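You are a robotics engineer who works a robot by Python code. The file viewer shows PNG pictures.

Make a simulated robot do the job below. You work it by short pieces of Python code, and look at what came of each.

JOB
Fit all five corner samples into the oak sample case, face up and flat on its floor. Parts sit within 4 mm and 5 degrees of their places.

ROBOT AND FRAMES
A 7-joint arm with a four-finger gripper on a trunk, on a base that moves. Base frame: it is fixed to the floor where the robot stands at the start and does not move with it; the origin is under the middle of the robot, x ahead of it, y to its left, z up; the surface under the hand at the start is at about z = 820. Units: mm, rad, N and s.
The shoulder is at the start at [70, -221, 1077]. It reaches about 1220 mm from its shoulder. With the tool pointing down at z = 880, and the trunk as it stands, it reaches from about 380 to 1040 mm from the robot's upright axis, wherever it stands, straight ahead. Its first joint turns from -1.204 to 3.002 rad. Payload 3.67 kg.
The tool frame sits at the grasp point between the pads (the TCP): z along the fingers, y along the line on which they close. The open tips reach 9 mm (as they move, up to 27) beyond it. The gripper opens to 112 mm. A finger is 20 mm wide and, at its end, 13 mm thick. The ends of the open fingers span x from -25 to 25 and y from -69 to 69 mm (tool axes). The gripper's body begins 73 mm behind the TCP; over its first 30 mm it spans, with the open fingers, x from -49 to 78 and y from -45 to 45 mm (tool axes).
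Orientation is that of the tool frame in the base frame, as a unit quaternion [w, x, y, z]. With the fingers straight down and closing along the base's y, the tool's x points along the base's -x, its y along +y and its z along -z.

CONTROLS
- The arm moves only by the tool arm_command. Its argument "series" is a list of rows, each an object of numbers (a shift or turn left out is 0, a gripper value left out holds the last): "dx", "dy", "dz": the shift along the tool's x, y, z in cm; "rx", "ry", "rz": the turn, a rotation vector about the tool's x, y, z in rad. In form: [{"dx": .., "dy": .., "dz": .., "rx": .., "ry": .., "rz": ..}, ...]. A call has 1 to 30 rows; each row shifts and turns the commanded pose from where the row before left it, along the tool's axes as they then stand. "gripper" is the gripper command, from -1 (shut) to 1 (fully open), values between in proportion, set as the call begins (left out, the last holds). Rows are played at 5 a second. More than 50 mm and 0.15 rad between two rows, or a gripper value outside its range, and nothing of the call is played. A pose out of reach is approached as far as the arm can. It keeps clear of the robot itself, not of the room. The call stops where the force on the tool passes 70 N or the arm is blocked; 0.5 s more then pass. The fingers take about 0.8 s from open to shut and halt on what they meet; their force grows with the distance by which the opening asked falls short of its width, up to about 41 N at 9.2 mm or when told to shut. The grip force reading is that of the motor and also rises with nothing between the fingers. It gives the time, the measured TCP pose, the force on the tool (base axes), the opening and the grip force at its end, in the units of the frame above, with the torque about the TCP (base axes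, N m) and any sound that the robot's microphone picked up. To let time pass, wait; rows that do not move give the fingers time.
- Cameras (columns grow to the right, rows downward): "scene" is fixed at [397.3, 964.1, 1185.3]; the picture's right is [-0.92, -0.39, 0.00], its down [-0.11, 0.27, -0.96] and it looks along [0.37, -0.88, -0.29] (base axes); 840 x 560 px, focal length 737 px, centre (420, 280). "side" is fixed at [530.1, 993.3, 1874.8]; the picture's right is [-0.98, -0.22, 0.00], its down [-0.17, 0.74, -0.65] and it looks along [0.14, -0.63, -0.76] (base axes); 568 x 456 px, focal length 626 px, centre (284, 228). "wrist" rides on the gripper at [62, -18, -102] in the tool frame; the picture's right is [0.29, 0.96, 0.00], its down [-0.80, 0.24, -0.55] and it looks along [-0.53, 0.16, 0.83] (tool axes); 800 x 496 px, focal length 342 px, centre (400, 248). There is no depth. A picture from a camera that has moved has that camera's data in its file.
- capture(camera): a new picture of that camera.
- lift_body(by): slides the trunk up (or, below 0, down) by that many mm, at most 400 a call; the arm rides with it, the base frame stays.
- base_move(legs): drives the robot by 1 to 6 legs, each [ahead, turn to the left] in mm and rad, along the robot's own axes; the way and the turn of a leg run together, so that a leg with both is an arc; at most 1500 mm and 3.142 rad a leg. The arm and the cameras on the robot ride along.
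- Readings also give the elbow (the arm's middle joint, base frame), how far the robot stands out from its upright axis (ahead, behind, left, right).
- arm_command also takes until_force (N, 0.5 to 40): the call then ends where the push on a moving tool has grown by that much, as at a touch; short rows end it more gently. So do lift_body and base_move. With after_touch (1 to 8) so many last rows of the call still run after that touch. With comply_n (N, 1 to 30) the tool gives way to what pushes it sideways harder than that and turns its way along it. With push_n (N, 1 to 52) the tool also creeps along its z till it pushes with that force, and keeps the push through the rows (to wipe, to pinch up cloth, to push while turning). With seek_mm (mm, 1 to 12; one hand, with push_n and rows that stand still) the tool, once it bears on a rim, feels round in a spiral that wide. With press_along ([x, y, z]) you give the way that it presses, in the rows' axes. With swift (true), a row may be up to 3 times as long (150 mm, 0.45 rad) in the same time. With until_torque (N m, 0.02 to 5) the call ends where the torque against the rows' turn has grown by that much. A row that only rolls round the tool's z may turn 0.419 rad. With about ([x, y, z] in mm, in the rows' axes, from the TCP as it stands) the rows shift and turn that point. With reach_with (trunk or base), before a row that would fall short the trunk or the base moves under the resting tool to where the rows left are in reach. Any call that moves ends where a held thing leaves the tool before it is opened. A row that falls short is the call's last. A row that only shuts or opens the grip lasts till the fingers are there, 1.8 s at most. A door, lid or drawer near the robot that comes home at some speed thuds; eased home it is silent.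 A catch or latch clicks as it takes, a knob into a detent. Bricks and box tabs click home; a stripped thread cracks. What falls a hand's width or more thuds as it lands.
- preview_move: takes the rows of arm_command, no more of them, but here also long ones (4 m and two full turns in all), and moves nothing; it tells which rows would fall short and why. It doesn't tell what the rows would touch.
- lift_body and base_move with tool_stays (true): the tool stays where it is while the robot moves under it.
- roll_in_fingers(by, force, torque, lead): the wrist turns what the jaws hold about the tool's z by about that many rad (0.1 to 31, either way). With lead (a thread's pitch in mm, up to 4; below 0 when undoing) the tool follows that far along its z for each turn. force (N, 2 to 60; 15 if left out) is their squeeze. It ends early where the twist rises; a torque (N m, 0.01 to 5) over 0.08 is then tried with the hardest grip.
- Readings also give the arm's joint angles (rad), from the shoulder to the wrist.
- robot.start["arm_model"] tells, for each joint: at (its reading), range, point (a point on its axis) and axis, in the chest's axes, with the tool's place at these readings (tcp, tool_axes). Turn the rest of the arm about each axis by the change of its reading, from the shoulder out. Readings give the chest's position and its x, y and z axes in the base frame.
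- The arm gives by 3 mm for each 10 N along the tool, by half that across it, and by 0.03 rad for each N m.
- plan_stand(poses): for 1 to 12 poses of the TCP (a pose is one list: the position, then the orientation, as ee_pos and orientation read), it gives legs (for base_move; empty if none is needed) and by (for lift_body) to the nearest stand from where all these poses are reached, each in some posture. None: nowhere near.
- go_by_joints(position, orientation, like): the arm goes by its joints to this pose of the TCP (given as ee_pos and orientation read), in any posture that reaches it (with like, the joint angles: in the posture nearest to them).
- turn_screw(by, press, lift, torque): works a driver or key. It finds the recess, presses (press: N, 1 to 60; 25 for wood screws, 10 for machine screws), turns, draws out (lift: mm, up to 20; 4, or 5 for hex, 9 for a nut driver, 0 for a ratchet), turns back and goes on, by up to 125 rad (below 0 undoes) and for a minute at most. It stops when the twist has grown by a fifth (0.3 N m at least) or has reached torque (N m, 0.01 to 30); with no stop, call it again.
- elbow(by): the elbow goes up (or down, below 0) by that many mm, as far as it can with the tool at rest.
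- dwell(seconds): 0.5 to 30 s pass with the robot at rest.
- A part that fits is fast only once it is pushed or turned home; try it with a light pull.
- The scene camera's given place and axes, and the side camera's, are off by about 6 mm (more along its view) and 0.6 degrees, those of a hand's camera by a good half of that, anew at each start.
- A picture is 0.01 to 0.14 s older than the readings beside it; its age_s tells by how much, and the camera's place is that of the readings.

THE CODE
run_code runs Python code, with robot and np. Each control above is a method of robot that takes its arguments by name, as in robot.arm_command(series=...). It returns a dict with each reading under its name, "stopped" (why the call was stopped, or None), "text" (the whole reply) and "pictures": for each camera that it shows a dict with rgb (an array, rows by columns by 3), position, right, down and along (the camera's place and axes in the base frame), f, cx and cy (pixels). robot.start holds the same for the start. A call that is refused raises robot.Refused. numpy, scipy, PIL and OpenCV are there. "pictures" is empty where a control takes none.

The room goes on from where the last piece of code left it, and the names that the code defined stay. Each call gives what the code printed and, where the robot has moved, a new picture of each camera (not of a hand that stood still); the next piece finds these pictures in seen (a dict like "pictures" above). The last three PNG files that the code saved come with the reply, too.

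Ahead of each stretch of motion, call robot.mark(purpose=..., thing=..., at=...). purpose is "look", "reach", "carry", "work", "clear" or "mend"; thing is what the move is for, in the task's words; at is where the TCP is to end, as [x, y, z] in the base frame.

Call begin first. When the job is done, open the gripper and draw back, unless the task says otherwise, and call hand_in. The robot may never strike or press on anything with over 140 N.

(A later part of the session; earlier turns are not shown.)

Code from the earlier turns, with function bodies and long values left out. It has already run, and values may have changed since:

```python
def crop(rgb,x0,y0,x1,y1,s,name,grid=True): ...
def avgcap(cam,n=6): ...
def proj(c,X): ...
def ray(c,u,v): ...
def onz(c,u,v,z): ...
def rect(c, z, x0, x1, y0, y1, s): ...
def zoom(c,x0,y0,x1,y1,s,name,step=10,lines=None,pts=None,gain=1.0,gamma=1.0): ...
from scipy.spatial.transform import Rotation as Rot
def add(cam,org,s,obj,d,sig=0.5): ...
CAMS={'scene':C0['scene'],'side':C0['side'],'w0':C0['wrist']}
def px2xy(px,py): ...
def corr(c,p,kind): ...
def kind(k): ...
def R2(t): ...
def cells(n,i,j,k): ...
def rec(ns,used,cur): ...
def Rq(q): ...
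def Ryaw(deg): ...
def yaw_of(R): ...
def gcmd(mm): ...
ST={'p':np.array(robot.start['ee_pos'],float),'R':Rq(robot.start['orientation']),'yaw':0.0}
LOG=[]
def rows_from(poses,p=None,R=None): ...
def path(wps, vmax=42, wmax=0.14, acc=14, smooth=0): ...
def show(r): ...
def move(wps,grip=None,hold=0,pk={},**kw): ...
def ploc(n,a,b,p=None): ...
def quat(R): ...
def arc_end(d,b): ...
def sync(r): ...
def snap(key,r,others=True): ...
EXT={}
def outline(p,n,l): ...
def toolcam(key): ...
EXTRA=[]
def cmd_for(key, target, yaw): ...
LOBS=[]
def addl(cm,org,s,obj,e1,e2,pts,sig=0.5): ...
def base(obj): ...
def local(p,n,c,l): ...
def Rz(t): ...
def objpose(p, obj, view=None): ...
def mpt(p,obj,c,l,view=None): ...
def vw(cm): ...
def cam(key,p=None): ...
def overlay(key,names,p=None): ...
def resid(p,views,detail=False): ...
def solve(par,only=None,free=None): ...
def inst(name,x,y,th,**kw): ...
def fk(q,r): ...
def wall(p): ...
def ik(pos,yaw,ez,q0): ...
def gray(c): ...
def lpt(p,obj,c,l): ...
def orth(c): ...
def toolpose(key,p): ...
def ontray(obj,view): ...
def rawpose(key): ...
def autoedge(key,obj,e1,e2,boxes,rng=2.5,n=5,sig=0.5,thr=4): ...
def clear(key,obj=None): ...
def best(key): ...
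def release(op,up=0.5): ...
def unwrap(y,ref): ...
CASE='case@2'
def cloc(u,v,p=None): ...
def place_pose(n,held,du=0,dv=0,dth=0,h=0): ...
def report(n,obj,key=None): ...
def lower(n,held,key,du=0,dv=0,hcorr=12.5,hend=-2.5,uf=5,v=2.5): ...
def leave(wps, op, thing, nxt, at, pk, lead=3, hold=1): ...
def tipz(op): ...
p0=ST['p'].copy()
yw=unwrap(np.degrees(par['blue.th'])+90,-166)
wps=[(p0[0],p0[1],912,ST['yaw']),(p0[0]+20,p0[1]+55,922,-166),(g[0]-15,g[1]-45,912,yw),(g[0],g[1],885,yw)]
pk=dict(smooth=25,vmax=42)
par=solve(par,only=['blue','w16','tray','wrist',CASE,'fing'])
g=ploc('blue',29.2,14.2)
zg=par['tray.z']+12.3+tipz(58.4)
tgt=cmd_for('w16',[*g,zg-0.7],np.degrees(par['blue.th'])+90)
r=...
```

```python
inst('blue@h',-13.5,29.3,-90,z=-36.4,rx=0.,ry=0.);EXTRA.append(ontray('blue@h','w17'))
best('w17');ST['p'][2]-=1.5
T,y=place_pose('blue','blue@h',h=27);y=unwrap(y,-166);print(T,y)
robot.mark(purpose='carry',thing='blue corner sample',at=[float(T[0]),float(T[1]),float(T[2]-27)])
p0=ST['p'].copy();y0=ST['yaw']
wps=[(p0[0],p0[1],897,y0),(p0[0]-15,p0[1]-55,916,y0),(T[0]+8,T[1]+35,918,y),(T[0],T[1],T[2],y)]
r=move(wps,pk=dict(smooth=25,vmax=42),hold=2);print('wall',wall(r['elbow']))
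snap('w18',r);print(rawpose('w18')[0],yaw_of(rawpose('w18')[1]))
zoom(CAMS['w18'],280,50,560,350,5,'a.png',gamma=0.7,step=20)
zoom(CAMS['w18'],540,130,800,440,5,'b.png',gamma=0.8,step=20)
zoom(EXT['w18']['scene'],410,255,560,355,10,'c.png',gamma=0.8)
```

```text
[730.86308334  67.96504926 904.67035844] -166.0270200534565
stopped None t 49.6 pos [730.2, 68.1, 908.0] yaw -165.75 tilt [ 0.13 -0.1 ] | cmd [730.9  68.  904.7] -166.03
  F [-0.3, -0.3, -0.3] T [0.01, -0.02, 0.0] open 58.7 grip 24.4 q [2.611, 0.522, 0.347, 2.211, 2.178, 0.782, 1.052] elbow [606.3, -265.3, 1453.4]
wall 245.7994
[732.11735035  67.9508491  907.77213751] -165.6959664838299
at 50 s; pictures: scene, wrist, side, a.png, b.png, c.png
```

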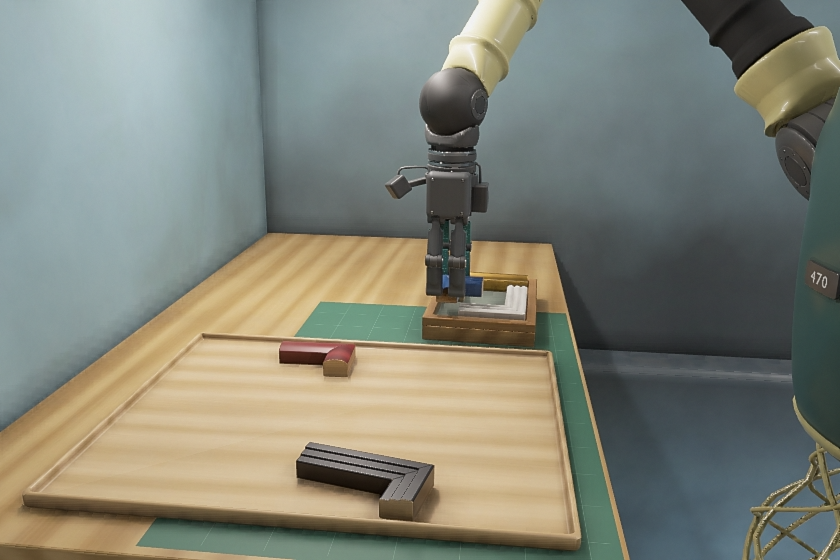

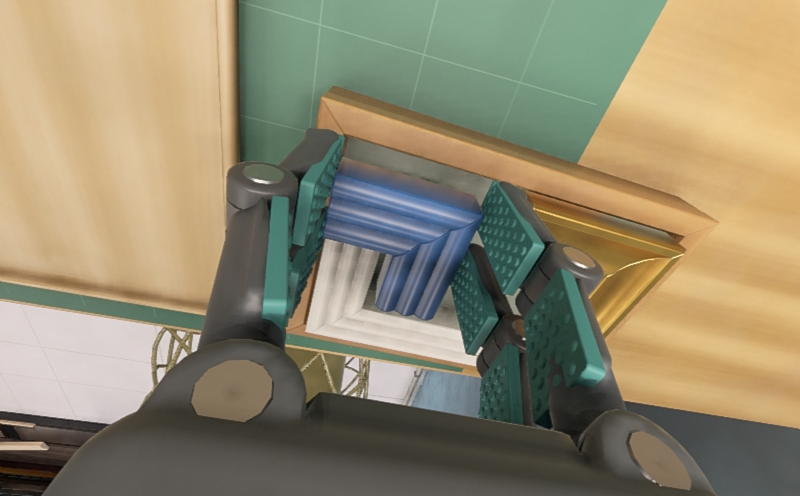

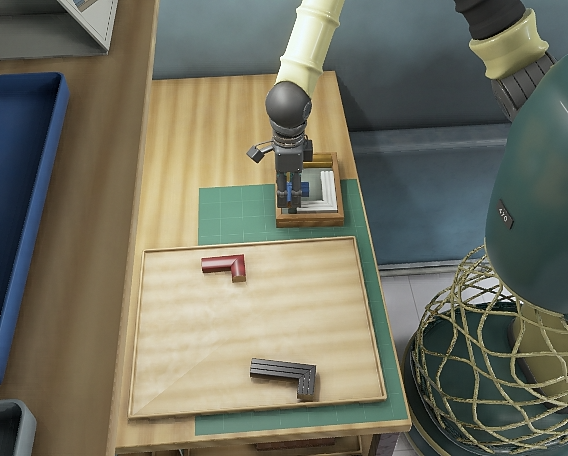

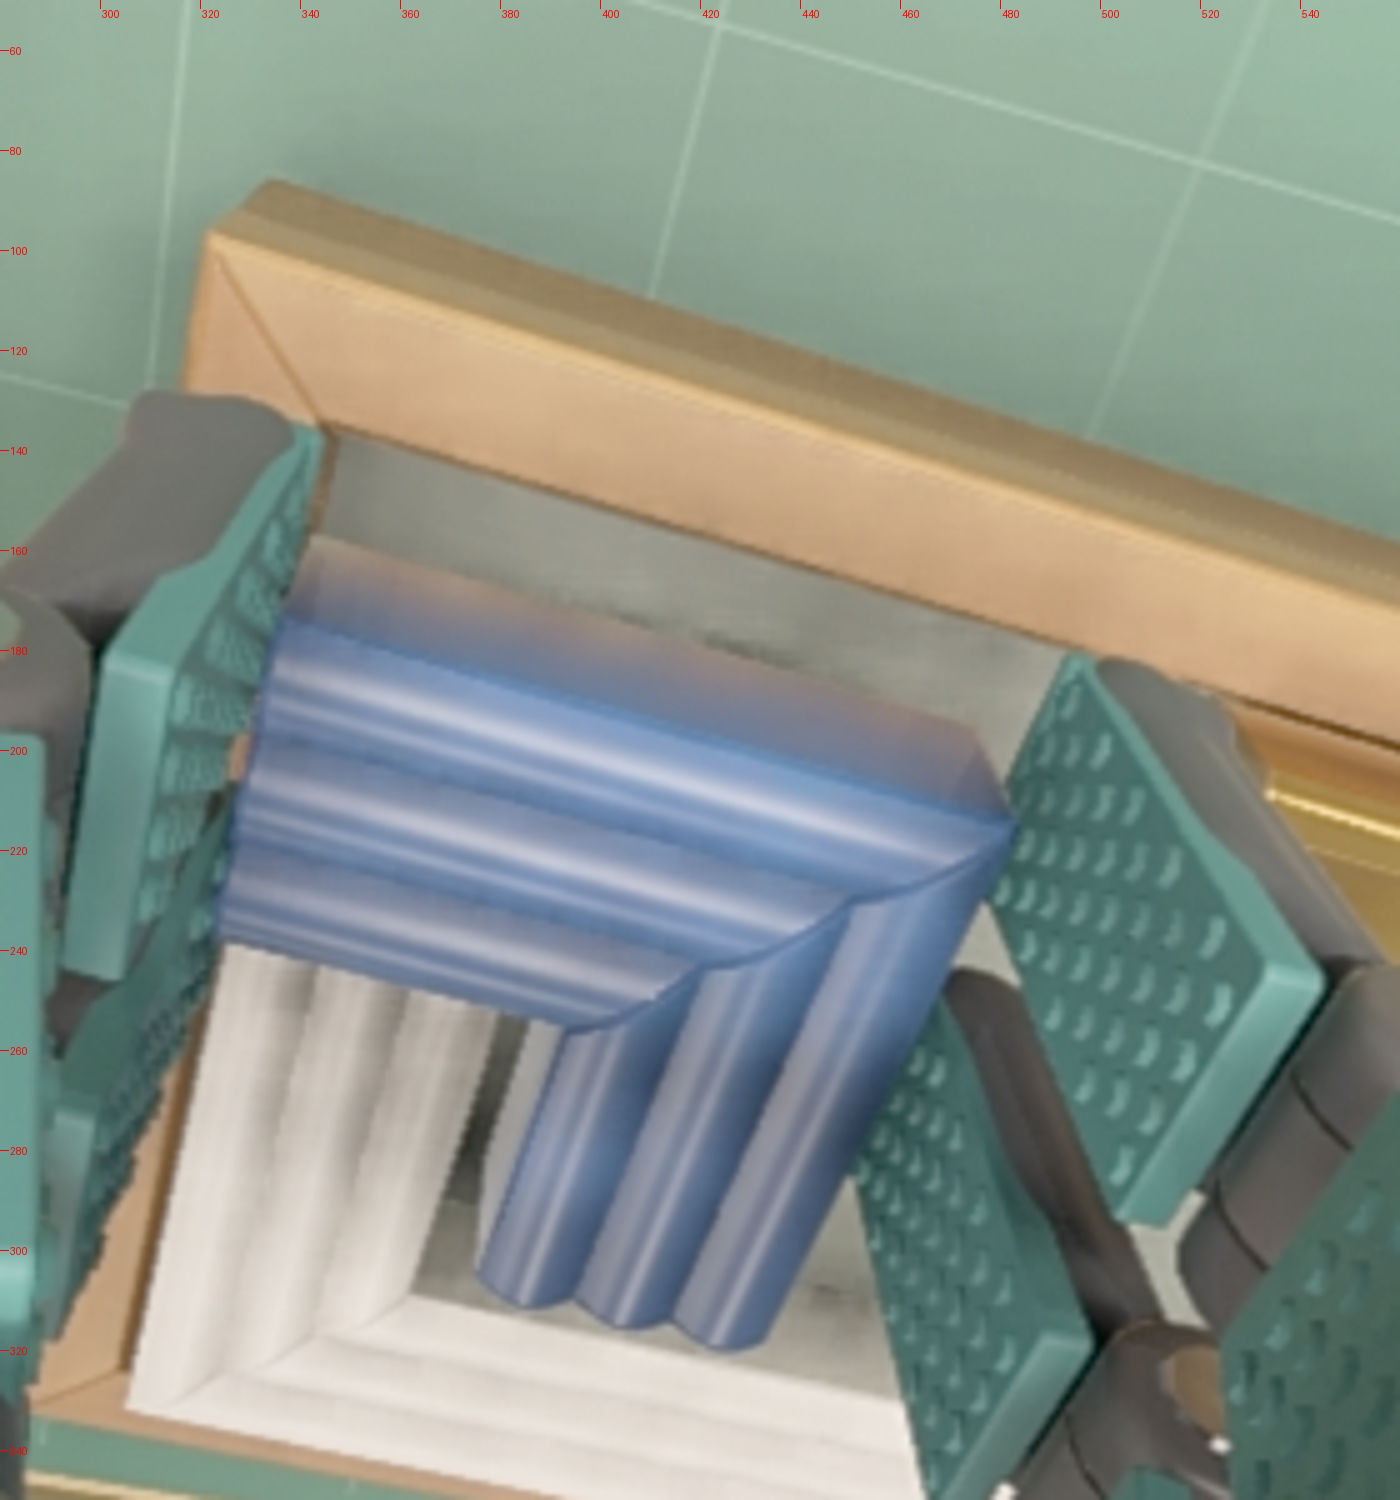

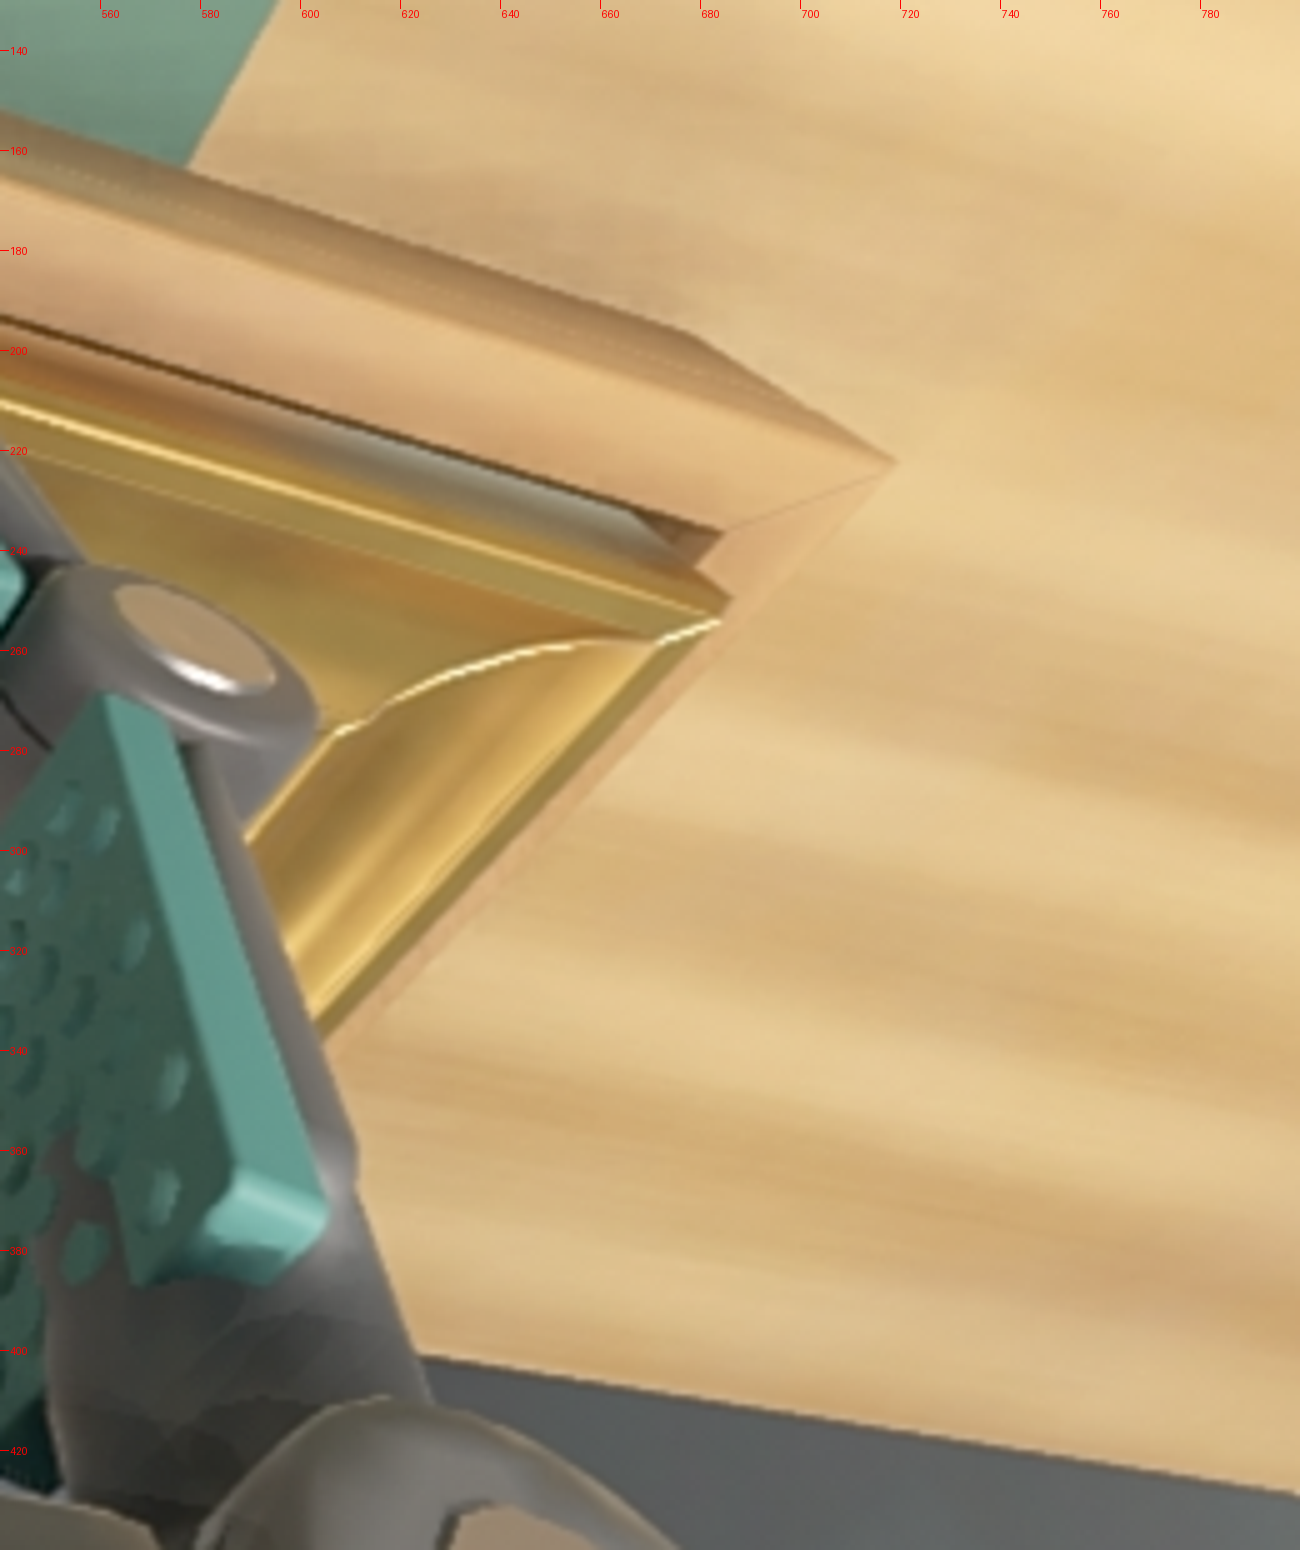

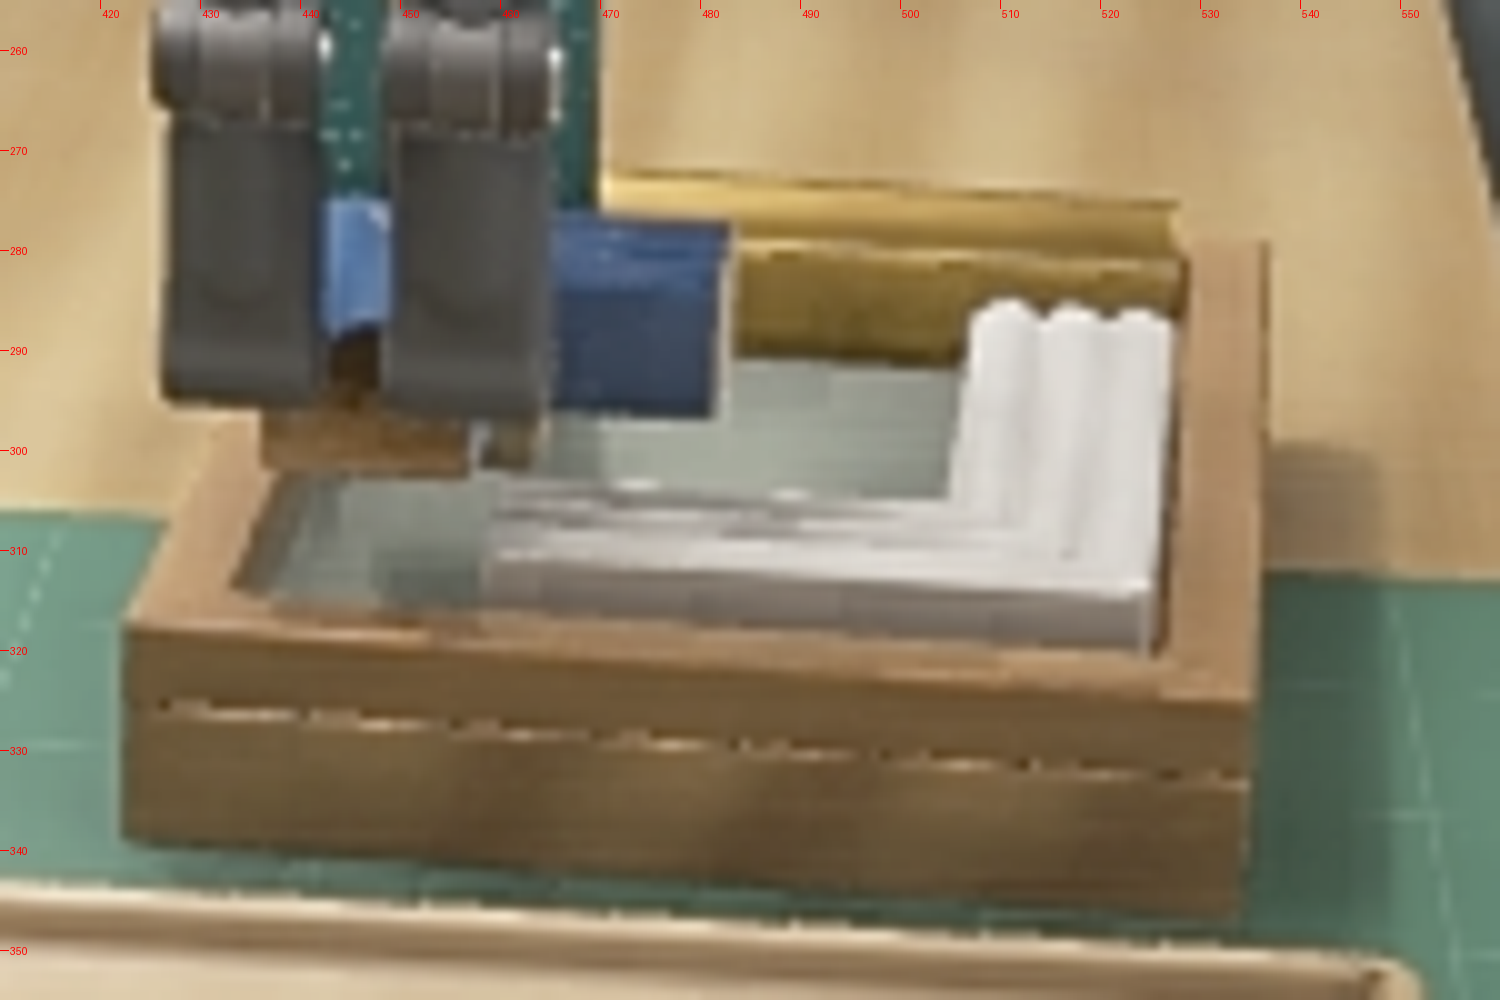

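```python
k='w18';o=(280,50)
g=cloc(0.7,179.6);inst('white@c',g[0],g[1],-76)
add(k,o,5,CASE,dict(pp_ob=(272,176),pp_ot=(205,232),mp_it=(121,1372)),0.6)
addl(k,o,5,CASE,'pp_ob','pm_ob',[(1395,541),(800,345)]);addl(k,o,5,CASE,'pp_it','pm_it',[(1060,639),(500,470)]);addl(k,o,5,CASE,'mp_ot','mm_ot',[(550,1497),(40,1415)]);addl(k,o,5,CASE,'pp_ot','mp_ot',[(183,385)])
add(k,o,5,'blue@h',dict(Ao_b=(311,531),O_b=(972,724),O_t=(1017,825),Ao_t=(287,616),Ai_t=(217,939),I_t=(564,1028),Bi_t=(476,1276),Bo_t=(766,1342)),0.6)
add(k,o,5,'white@c',dict(O_t=(126,1408),I_t=(413,1294)),0.6);addl(k,o,5,'white@c','O_t','Bo_t',[(222,950)]);addl(k,o,5,'white@c','I_t','Bi_t',[(497,1020)]);addl(k,o,5,'white@c','I_t','Ai_t',[(900,1400)])
add(k,(540,130),5,CASE,dict(pm_ot=(902,463),pm_ob=(697,335),pm_it=(726,531)),0.6);add(k,(540,130),5,'gold@c',dict(O_t=(735,598)),0.7)
add('scene:'+k,(410,255),10,'blue@h',dict(Ao_b=(262,469),Ai_b=(471,478),Bi_b=(716,419)))
add('scene:'+k,(410,255),10,'white@c',dict(O_t=(1150,598),Bo_t=(483,553)))
par=solve(par,only=['case',CASE,'blue@h','white@c','wrist',k])
report('blue','blue@h',k);report('white','white@c');report('gold','gold@c');print(toolpose(k,par)[0]-ST['p'],np.degrees(toolpose(k,par)[1][:2,2]))
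print([(l[1],l[2],l[3],round(l[4],1)) for l in resid(par,[],True) if k in l[0] and abs(l[4])>0.9])
```

```text
rms 0.84
blue@h: x=-12.30±0.32 y=29.27±0.22 th=-90.14±0.26 z=-36.76±0.88 rx=0.12±0.40 ry=-0.26±0.34 
case: x=700.65±0.30 y=-0.03±0.28 th=14.21±0.07 ox=74.33±0.11 oy=104.29±0.14 ix=62.48±0.11 iy=92.41±0.13 fx=60.37±0.11 fy=90.48±0.14 zt=852.46±0.85 zf=841.26±0.85 zb=821.08±0.89 zc=849.83±0.87 
case@2: x=701.19±0.34 y=-1.42±0.39 th=13.98±0.09 
w18: tx=-0.69±0.42 ty=0.22±0.37 tz=-0.42±0.31 rx=0.00±0.06 ry=0.03±0.07 rz=-0.00±0.06 
white@c: x=620.78±0.46 y=71.13±0.51 th=-75.82±0.29 
wrist: tx=-0.21±0.17 ty=-5.64±0.43 tz=1.23±0.72 rx=-0.10±0.05 ry=-0.08±0.05 rz=0.05±0.05 
wrist cam in tool [ 63.64 -20.09 -99.65]
   blue@h O uv [118.7 121. ] off [-0.61  0.23] h 29.4
   blue@h Ao uv [118.5 179.5] off [-0.8   0.23] h 29.2
   blue@h Bo uv [ 60.2 120.8] off [-0.61  0.05] h 29.6
   white@c O uv [ -0.5 179.8] off [-1.15  0.47] h 0.0
   white@c Ao uv [-0.1 61.1] off [-0.74  0.47] h 0.0
   white@c Bo uv [ 88.2 180.1] off [-1.15  0.77] h 0.0
   gold@c O uv [118.8   0.2] off [-0.45 -0.55] h 0.0
   gold@c Ao uv [118.8  88.8] off [-0.43 -0.55] h 0.0
   gold@c Bo uv [0.3 0.2] off [-0.45 -0.53] h 0.0
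[0.56695686 0.20816345 2.681871  ] [ 0.08315386 -0.08052874]
[('blue@h', 'Ao_t', 'u', np.float64(-1.9)), ('blue@h', 'Ai_t', 'u', np.float64(-1.2)), ('white@c', 'I_t', 'u', np.float64(-1.2)), ('case@2', 'mp_ot-mm_ot', 'n', np.float64(-4.1))]
at 50 s; pictures: none, as the robot has not moved
```

```python
LOBS[:]=[l for l in LOBS if not(l[0]=='w18' and l[2]==('mp','ot') and l[3]==('mm','ot') and l[4]>350)]
par=solve(par,only=['w18'],free=['w18','blue@h','white@c',CASE]);report('blue','blue@h','w18');report('white','white@c')
r=lower('blue','blue@h','w18',du=0,dv=0.9,hcorr=24,v=3)
snap('w19',r);report('blue','blue@h','w19')
zoom(CAMS['w19'],260,50,560,390,4,'a.png',gamma=0.8,step=20)
zoom(EXT['w19']['scene'],410,255,560,355,10,'c.png',gamma=0.8)
```

```text
rms 0.79
w18: tx=-0.70±0.15 ty=0.21±0.18 tz=-0.49±0.20 rx=0.00±0.06 ry=0.01±0.06 rz=-0.00±0.05 
wrist cam in tool [ 63.64 -20.09 -99.65]
   blue@h O uv [118.7 120.9] off [-0.62  0.22] h 29.3
   blue@h Ao uv [118.5 179.5] off [-0.8   0.22] h 29.1
   blue@h Bo uv [ 60.2 120.8] off [-0.62  0.04] h 29.5
   white@c O uv [ -0.4 179.8] off [-1.08  0.45] h 0.0
   white@c Ao uv [-0.  61.1] off [-0.65  0.45] h 0.0
   white@c Bo uv [ 88.3 180.1] off [-1.08  0.77] h 0.0
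[731.99300696  68.97334519 878.02314982] (np.float64(731.440572623847), np.float64(68.78128772409094), np.float64(875.4085043651401), np.float64(-166.20503694983523))
stopped stopped in row 11: the force on the tool changed by as much as was asked; the commanded pose now lies on the row's line, as far along as the tool got t 52.4 pos [731.5, 67.9, 879.9] yaw -165.75 tilt [ 0.01 -0.11] | cmd [731.4  68.8 879.9] -166.21
  F [-0.2, -0.1, 1.5] T [0.05, 0.02, 0.01] open 58.7 grip 23.9 q [2.566, 0.504, 0.332, 2.211, 2.14, 0.73, 1.079] elbow [618.7, -248.0, 1447.7]
   blue@h O uv [120.  120.5] off [ 0.73 -0.23] h 1.3
   blue@h Ao uv [119.9 179. ] off [ 0.6  -0.23] h 1.1
   blue@h Bo uv [ 61.5 120.4] off [ 0.73 -0.37] h 1.6
at 52 s; pictures: scene, wrist, side, a.png, c.png
```

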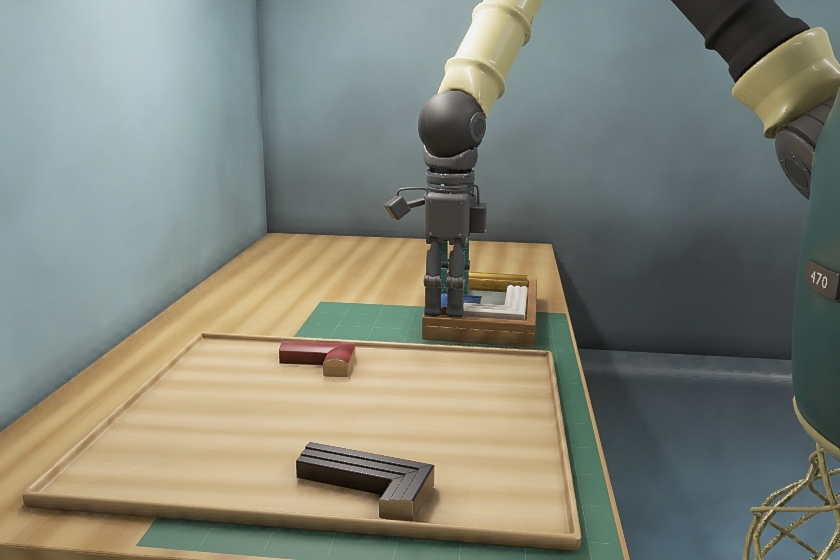

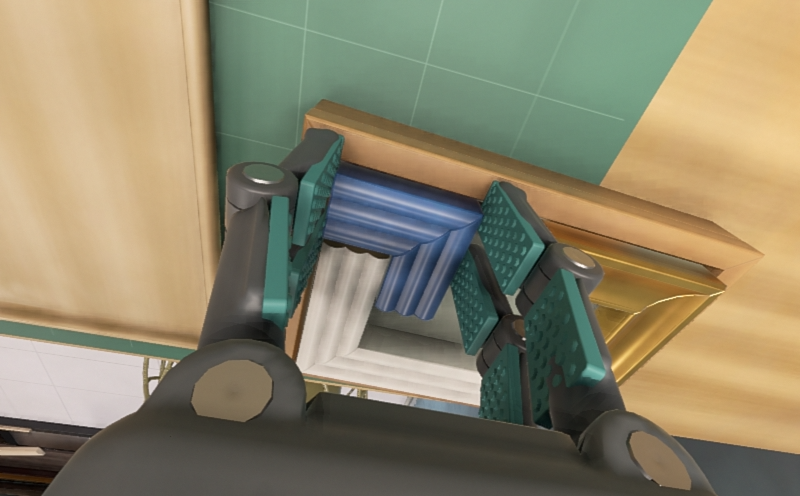

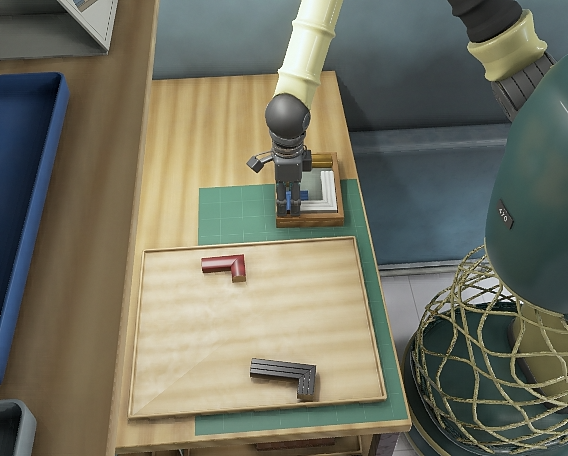

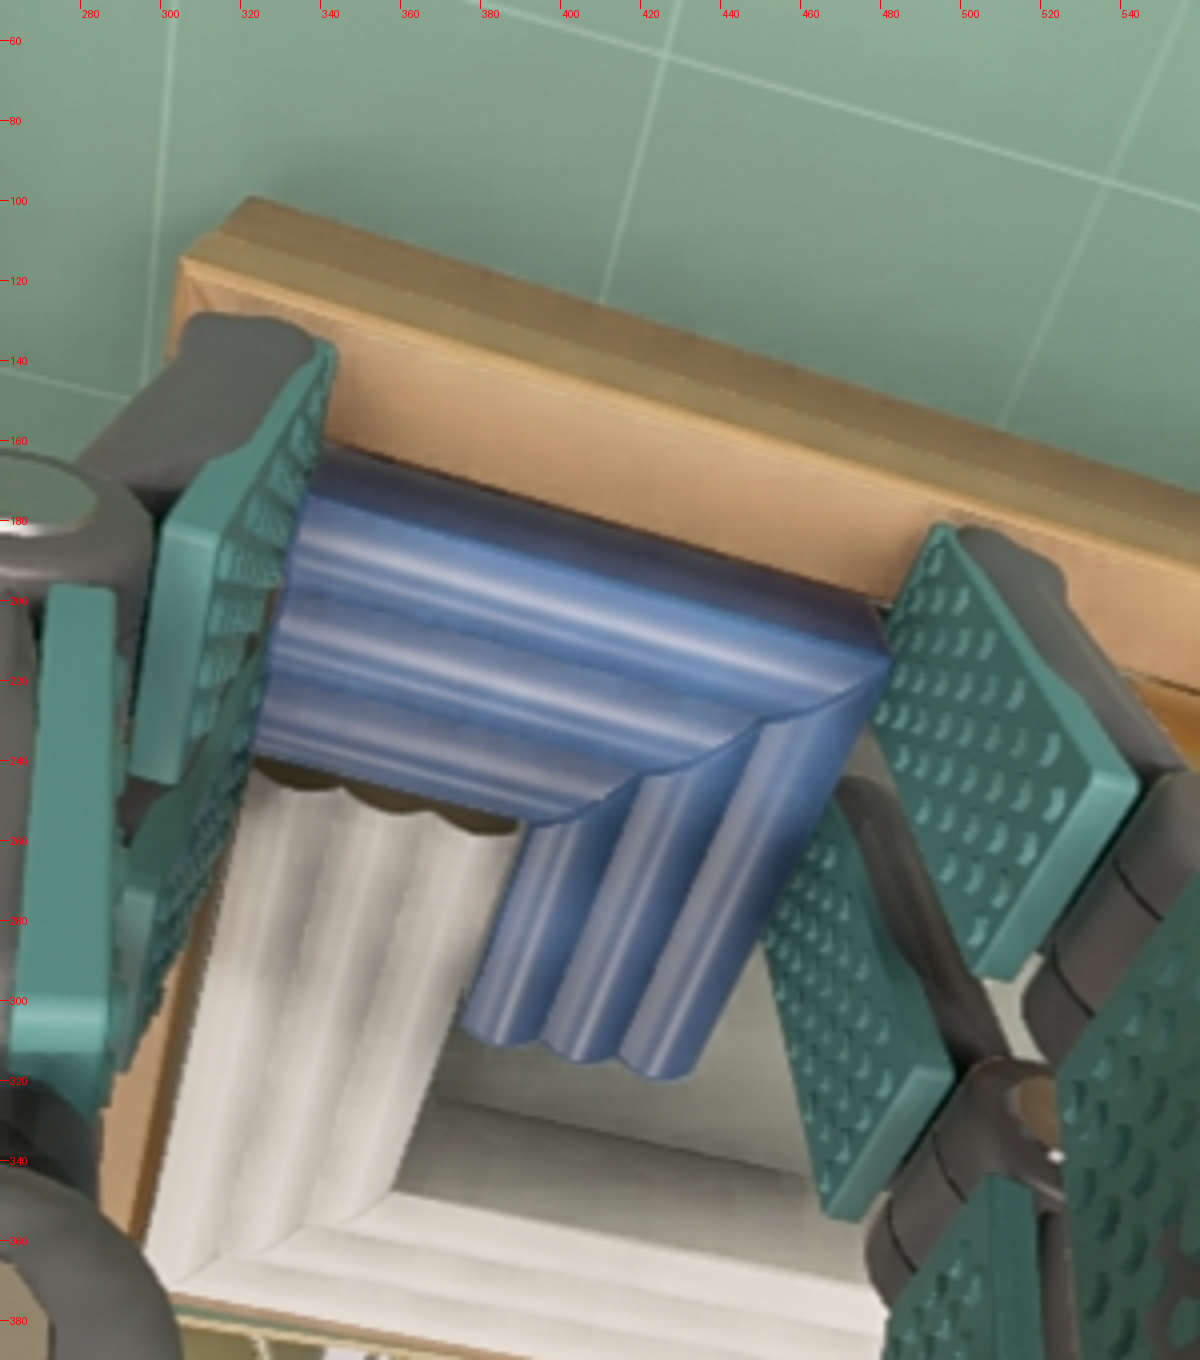

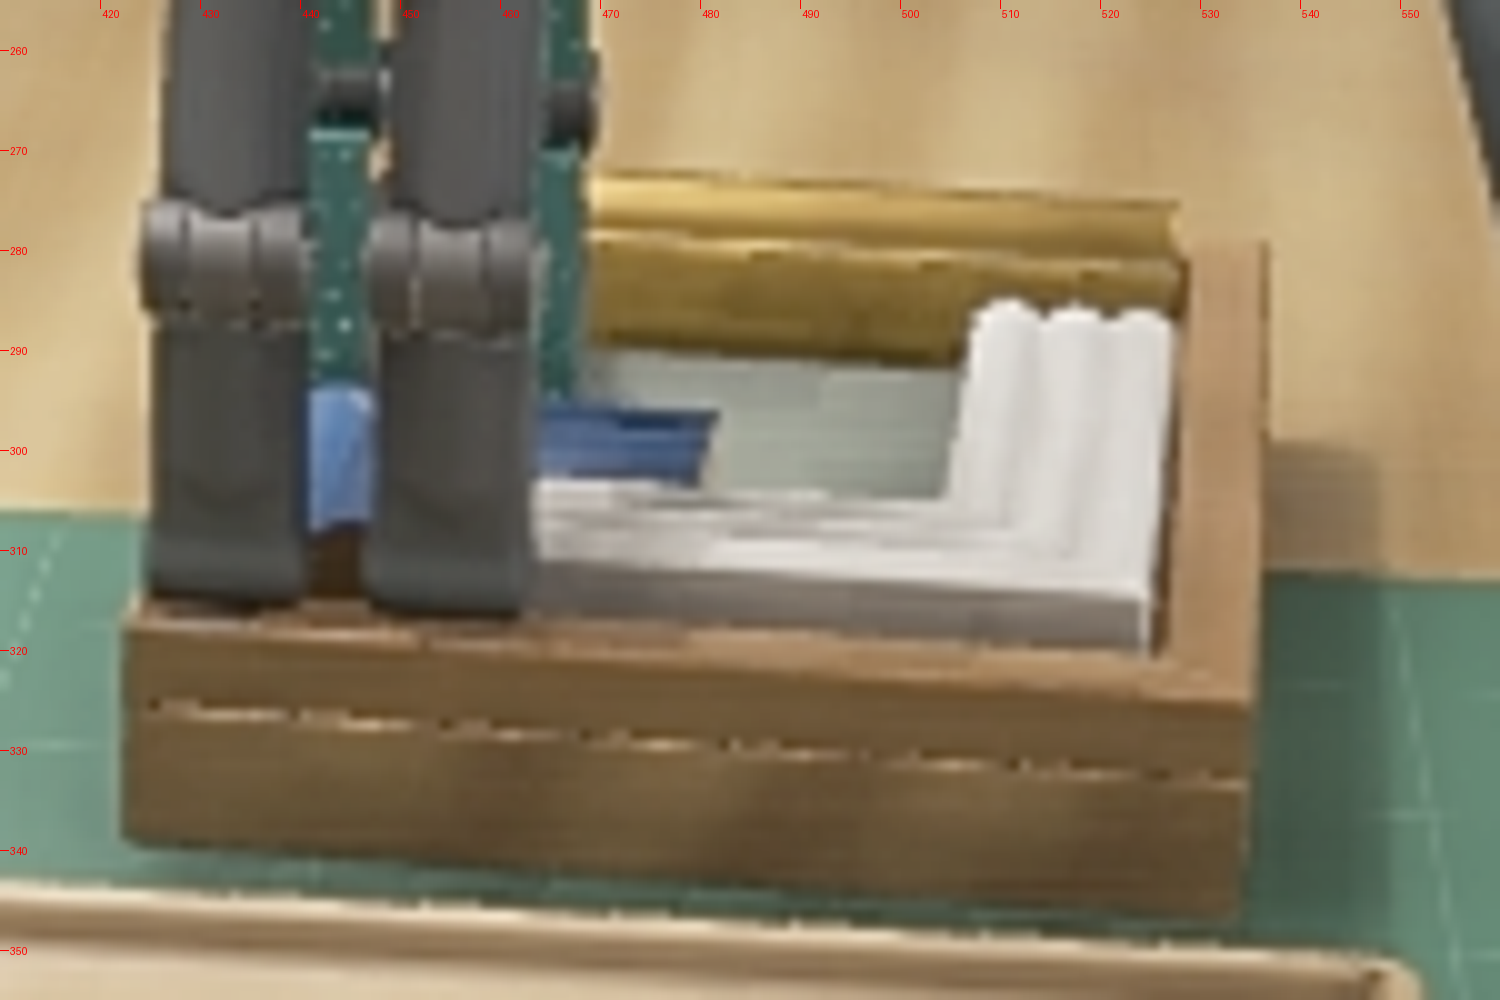

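```python
best('w19');p0=ST['p'].copy()
g=ploc('red',14.2,29.2);yw=unwrap(np.degrees(par['red.th'])+180,-166)
wps=[(p0[0],p0[1],908,ST['yaw']),(p0[0]+15,p0[1]+45,915,-165),(g[0]-12,g[1]-35,905,yw),(g[0],g[1],884,yw)]
r=leave(wps,(70,76),'blue','red',[*g,860],dict(smooth=22,vmax=40))
snap('w20',r);print(rawpose('w20')[0],'wall',wall(r['elbow']))
zoom(CAMS['w20'],250,0,600,330,4,'a.png',gamma=0.8,step=20,lines=overlay('w20',['red']))
zoom(EXT['w20']['scene'],410,255,560,355,10,'b.png',gamma=0.8)
```

```text
stopped None t 53.1 pos [729.9, 68.0, 879.6] yaw -165.75 tilt [ 0.01 -0.11] | cmd [732.9  68.1 879.3] -165.74
  F [0.6, 0.3, 0.5] T [-0.03, 0.0, 0.0] open 69.9 grip 0.0 q [2.566, 0.504, 0.332, 2.215, 2.138, 0.728, 1.082] elbow [618.7, -248.0, 1447.7]
stopped None t 55.4 pos [796.9, 253.5, 884.8] yaw -161.58 tilt [ 0.02 -0.11] | cmd [798.2 253.  884. ] -161.03
  F [0.2, 0.5, 0.1] T [0.0, 0.01, 0.0] open 76.0 grip 0.0 q [2.328, 0.298, 0.576, 1.836, 2.299, 0.859, 0.988] elbow [671.9, -104.1, 1402.0]
[797.9860524  253.54837394 885.15954093] wall 378.4722
at 55 s; pictures: scene, wrist, side, a.png, b.png
```

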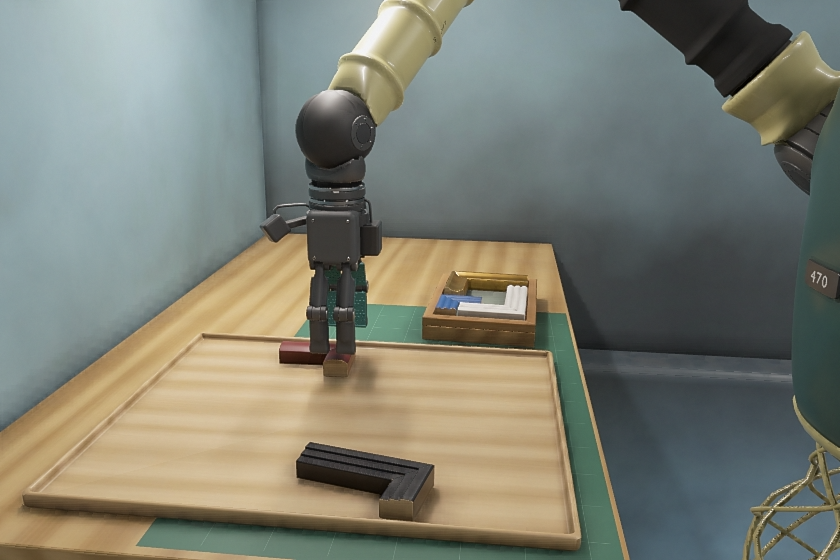

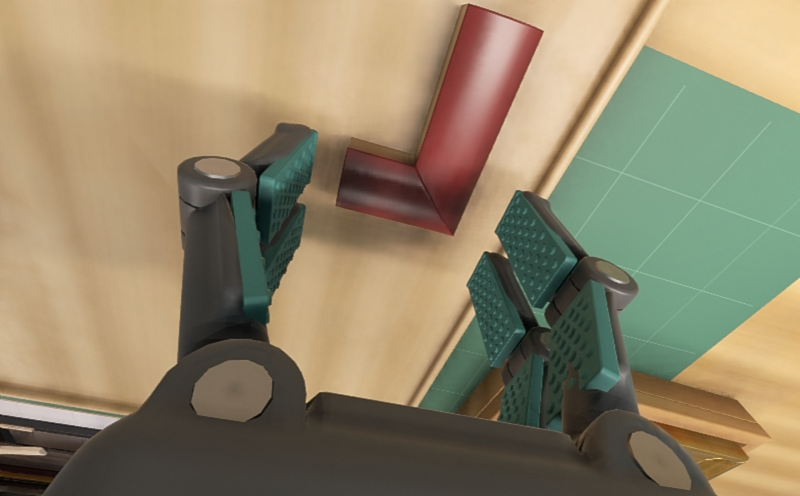

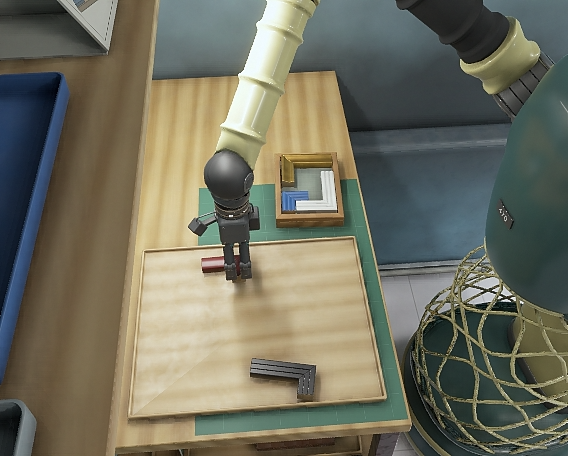

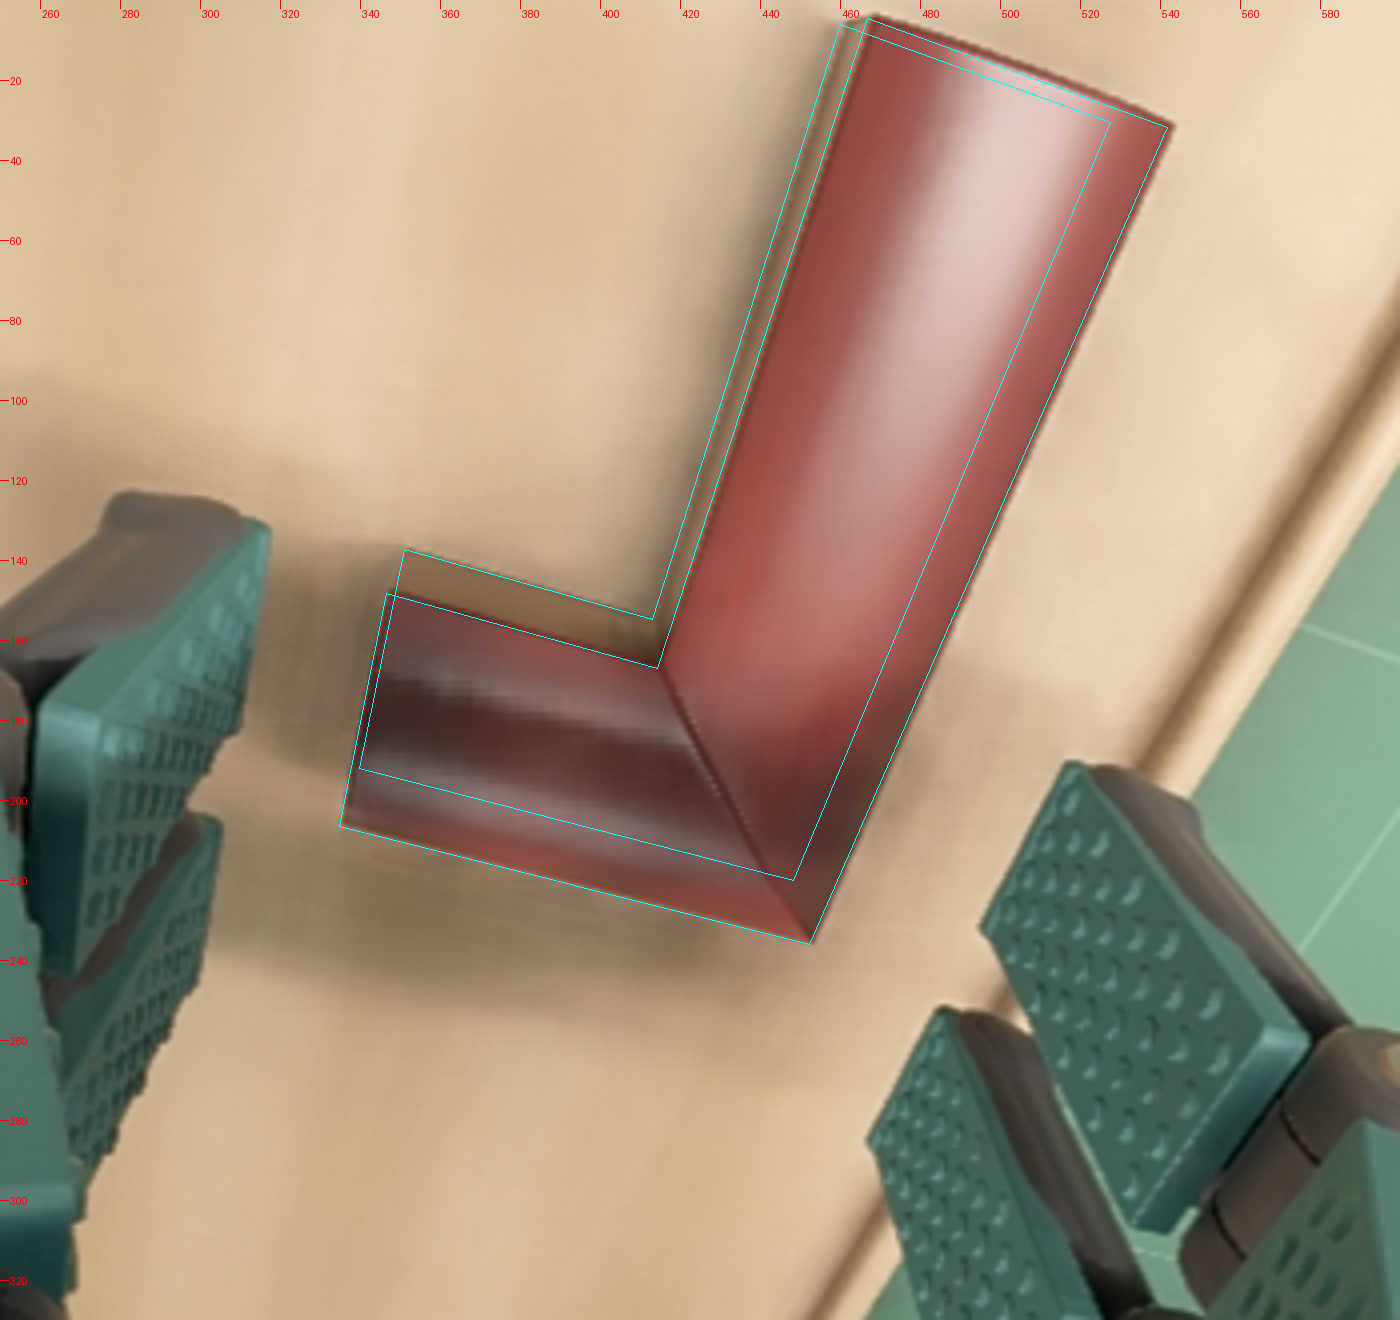

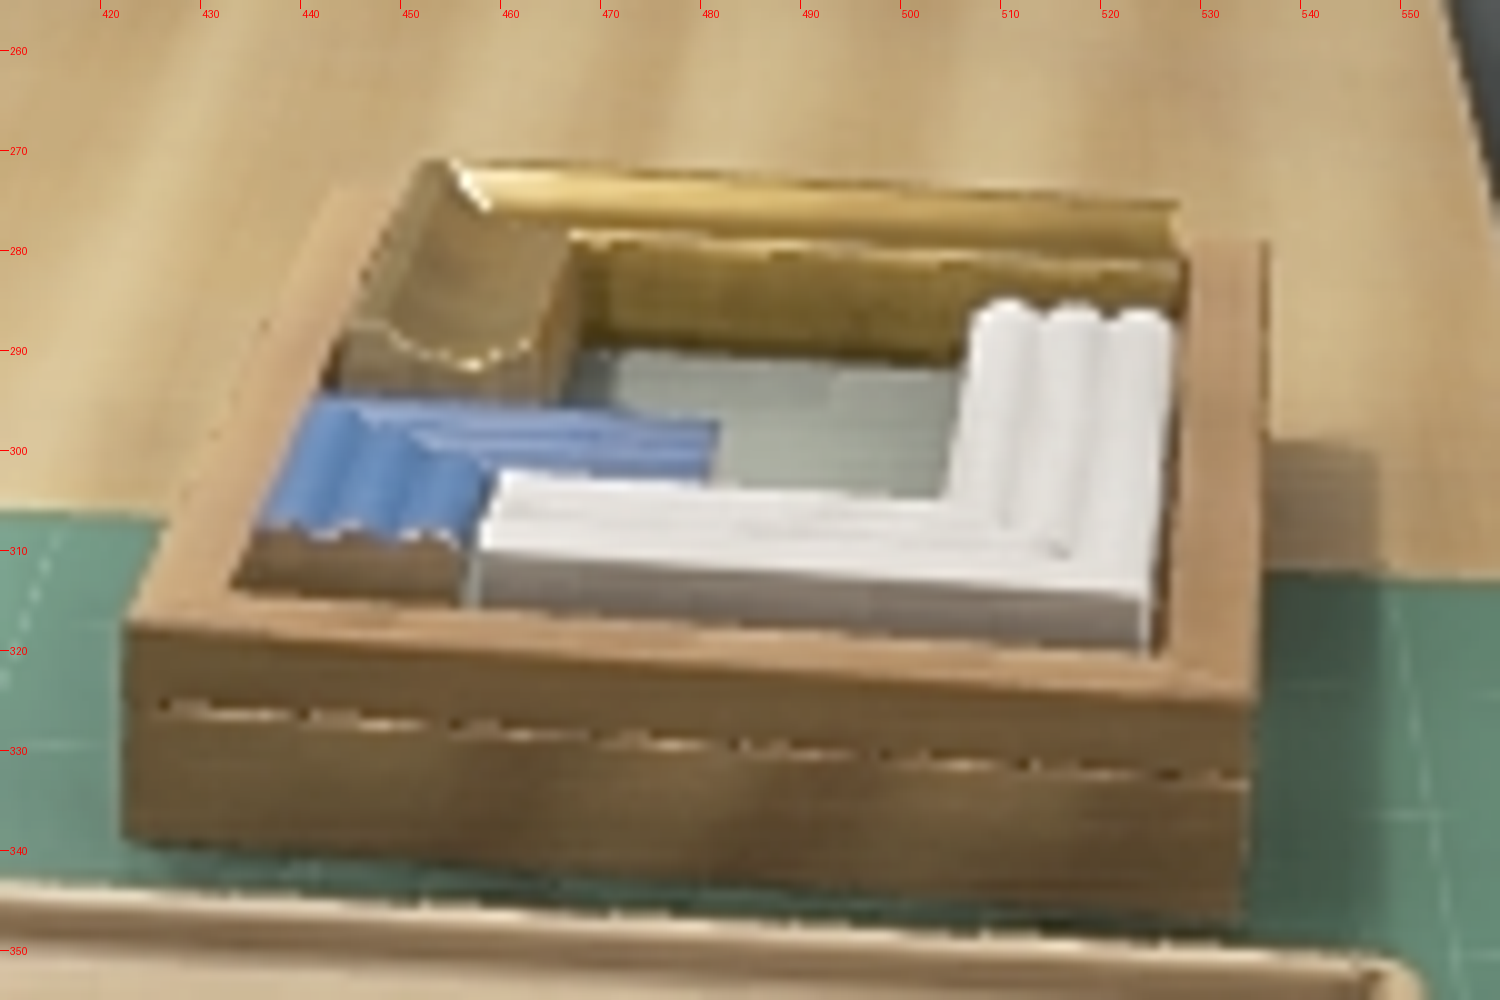

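```python
add('w20',(250,0),4,'red',dict(Ai_t=(874,12),Ao_t=(1175,123),O_t=(814,941),Bo_t=(344,824),Bi_b=(408,548),I_t=(662,665),I_b=(656,617)),0.7)
par=solve(par,only=['red','w20'],free=['red','w20'])
g=ploc('red',14.2,29.2);zg=par['tray.z']+11.0+tipz(58.4); tgt=cmd_for('w20',[*g,zg-1.0],np.degrees(par['red.th'])+180); print(zg,tgt)
robot.mark(purpose='reach',thing='red corner sample',at=[float(g[0]),float(g[1]),float(zg)])
r=move([tgt],pk=dict(vmax=10,acc=8),until_force=6)
if not r['stopped'] and abs(r['ft_force'][2])<4 and abs(r['ee_pos'][2]-zg)<2.5:
    r=move([tgt],grip=gcmd(52),hold=1)
snap('w21',r);print(rawpose('w21')[0])
def predict(r,wps):
    # minimum joint motion along the path
    q=np.array(r['joint angles'],float)
    for w in wps:
        for it in range(4):
            p,R,pts=fk(q,r);e=np.r_[w[:3]-p,300*Rot.from_matrix(Ryaw(w[3])@R.T).as_rotvec()]
            J=np.zeros((6,7))
            for i in range(7):
                d=np.zeros(7);d[i]=1e-4;p2,Rr,_=fk(q+d,r);J[:,i]=np.r_[p2-p,300*Rot.from_matrix(Rr@R.T).as_rotvec()]/1e-4
            q+=np.linalg.pinv(J)@e
    E=fk(q,r)[2][3];print('predicted q',q.round(2),'elbow',E.round(),'wall',round(wall(E)))
predict(r,path([(*cloc(90,105),880,-256)]))
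```

```text
rms 0.78
red: x=794.25±0.14 y=220.77±0.11 th=18.98±0.09 h=16.00±0.19 LA=88.44±0.13 LB=58.37±0.14 w=28.49±0.09 hi=15.99±0.19 
w20: tx=-0.55±0.18 ty=0.17±0.16 tz=-0.09±0.34 rx=-0.00±0.07 ry=0.01±0.07 rz=-0.00±0.06 
wrist cam in tool [ 63.64 -20.09 -99.65]
861.0037881163803 (np.float64(798.9161755650343), np.float64(252.28888811078065), np.float64(858.9354348216706), np.float64(-160.43531800619988))
stopped None t 57.0 pos [798.0, 252.3, 860.1] yaw -160.55 tilt [-0.09 -0.13] | cmd [798.9 252.3 858.9] -160.44
  F [-0.6, -0.2, -0.3] T [0.02, 0.0, -0.02] open 76.0 grip 0.0 q [2.293, 0.291, 0.565, 1.833, 2.272, 0.827, 0.984] elbow [682.5, -98.8, 1391.1]
stopped None t 58.0 pos [798.2, 252.8, 860.1] yaw -160.55 tilt [-0.11 -0.02] | cmd [798.9 252.3 858.9] -160.44
  F [0.5, -0.2, 1.2] T [0.0, -0.06, 0.02] open 58.5 grip 25.0 q [2.292, 0.291, 0.567, 1.833, 2.272, 0.827, 0.984] elbow [682.0, -97.2, 1388.9]
[800.28760547 253.26553221 859.73752178]
predicted q [2.68 0.22 0.03 2.27 2.64 0.46 2.14] elbow [ 548. -143. 1518.] wall 380
at 58 s; pictures: scene, wrist, side
```

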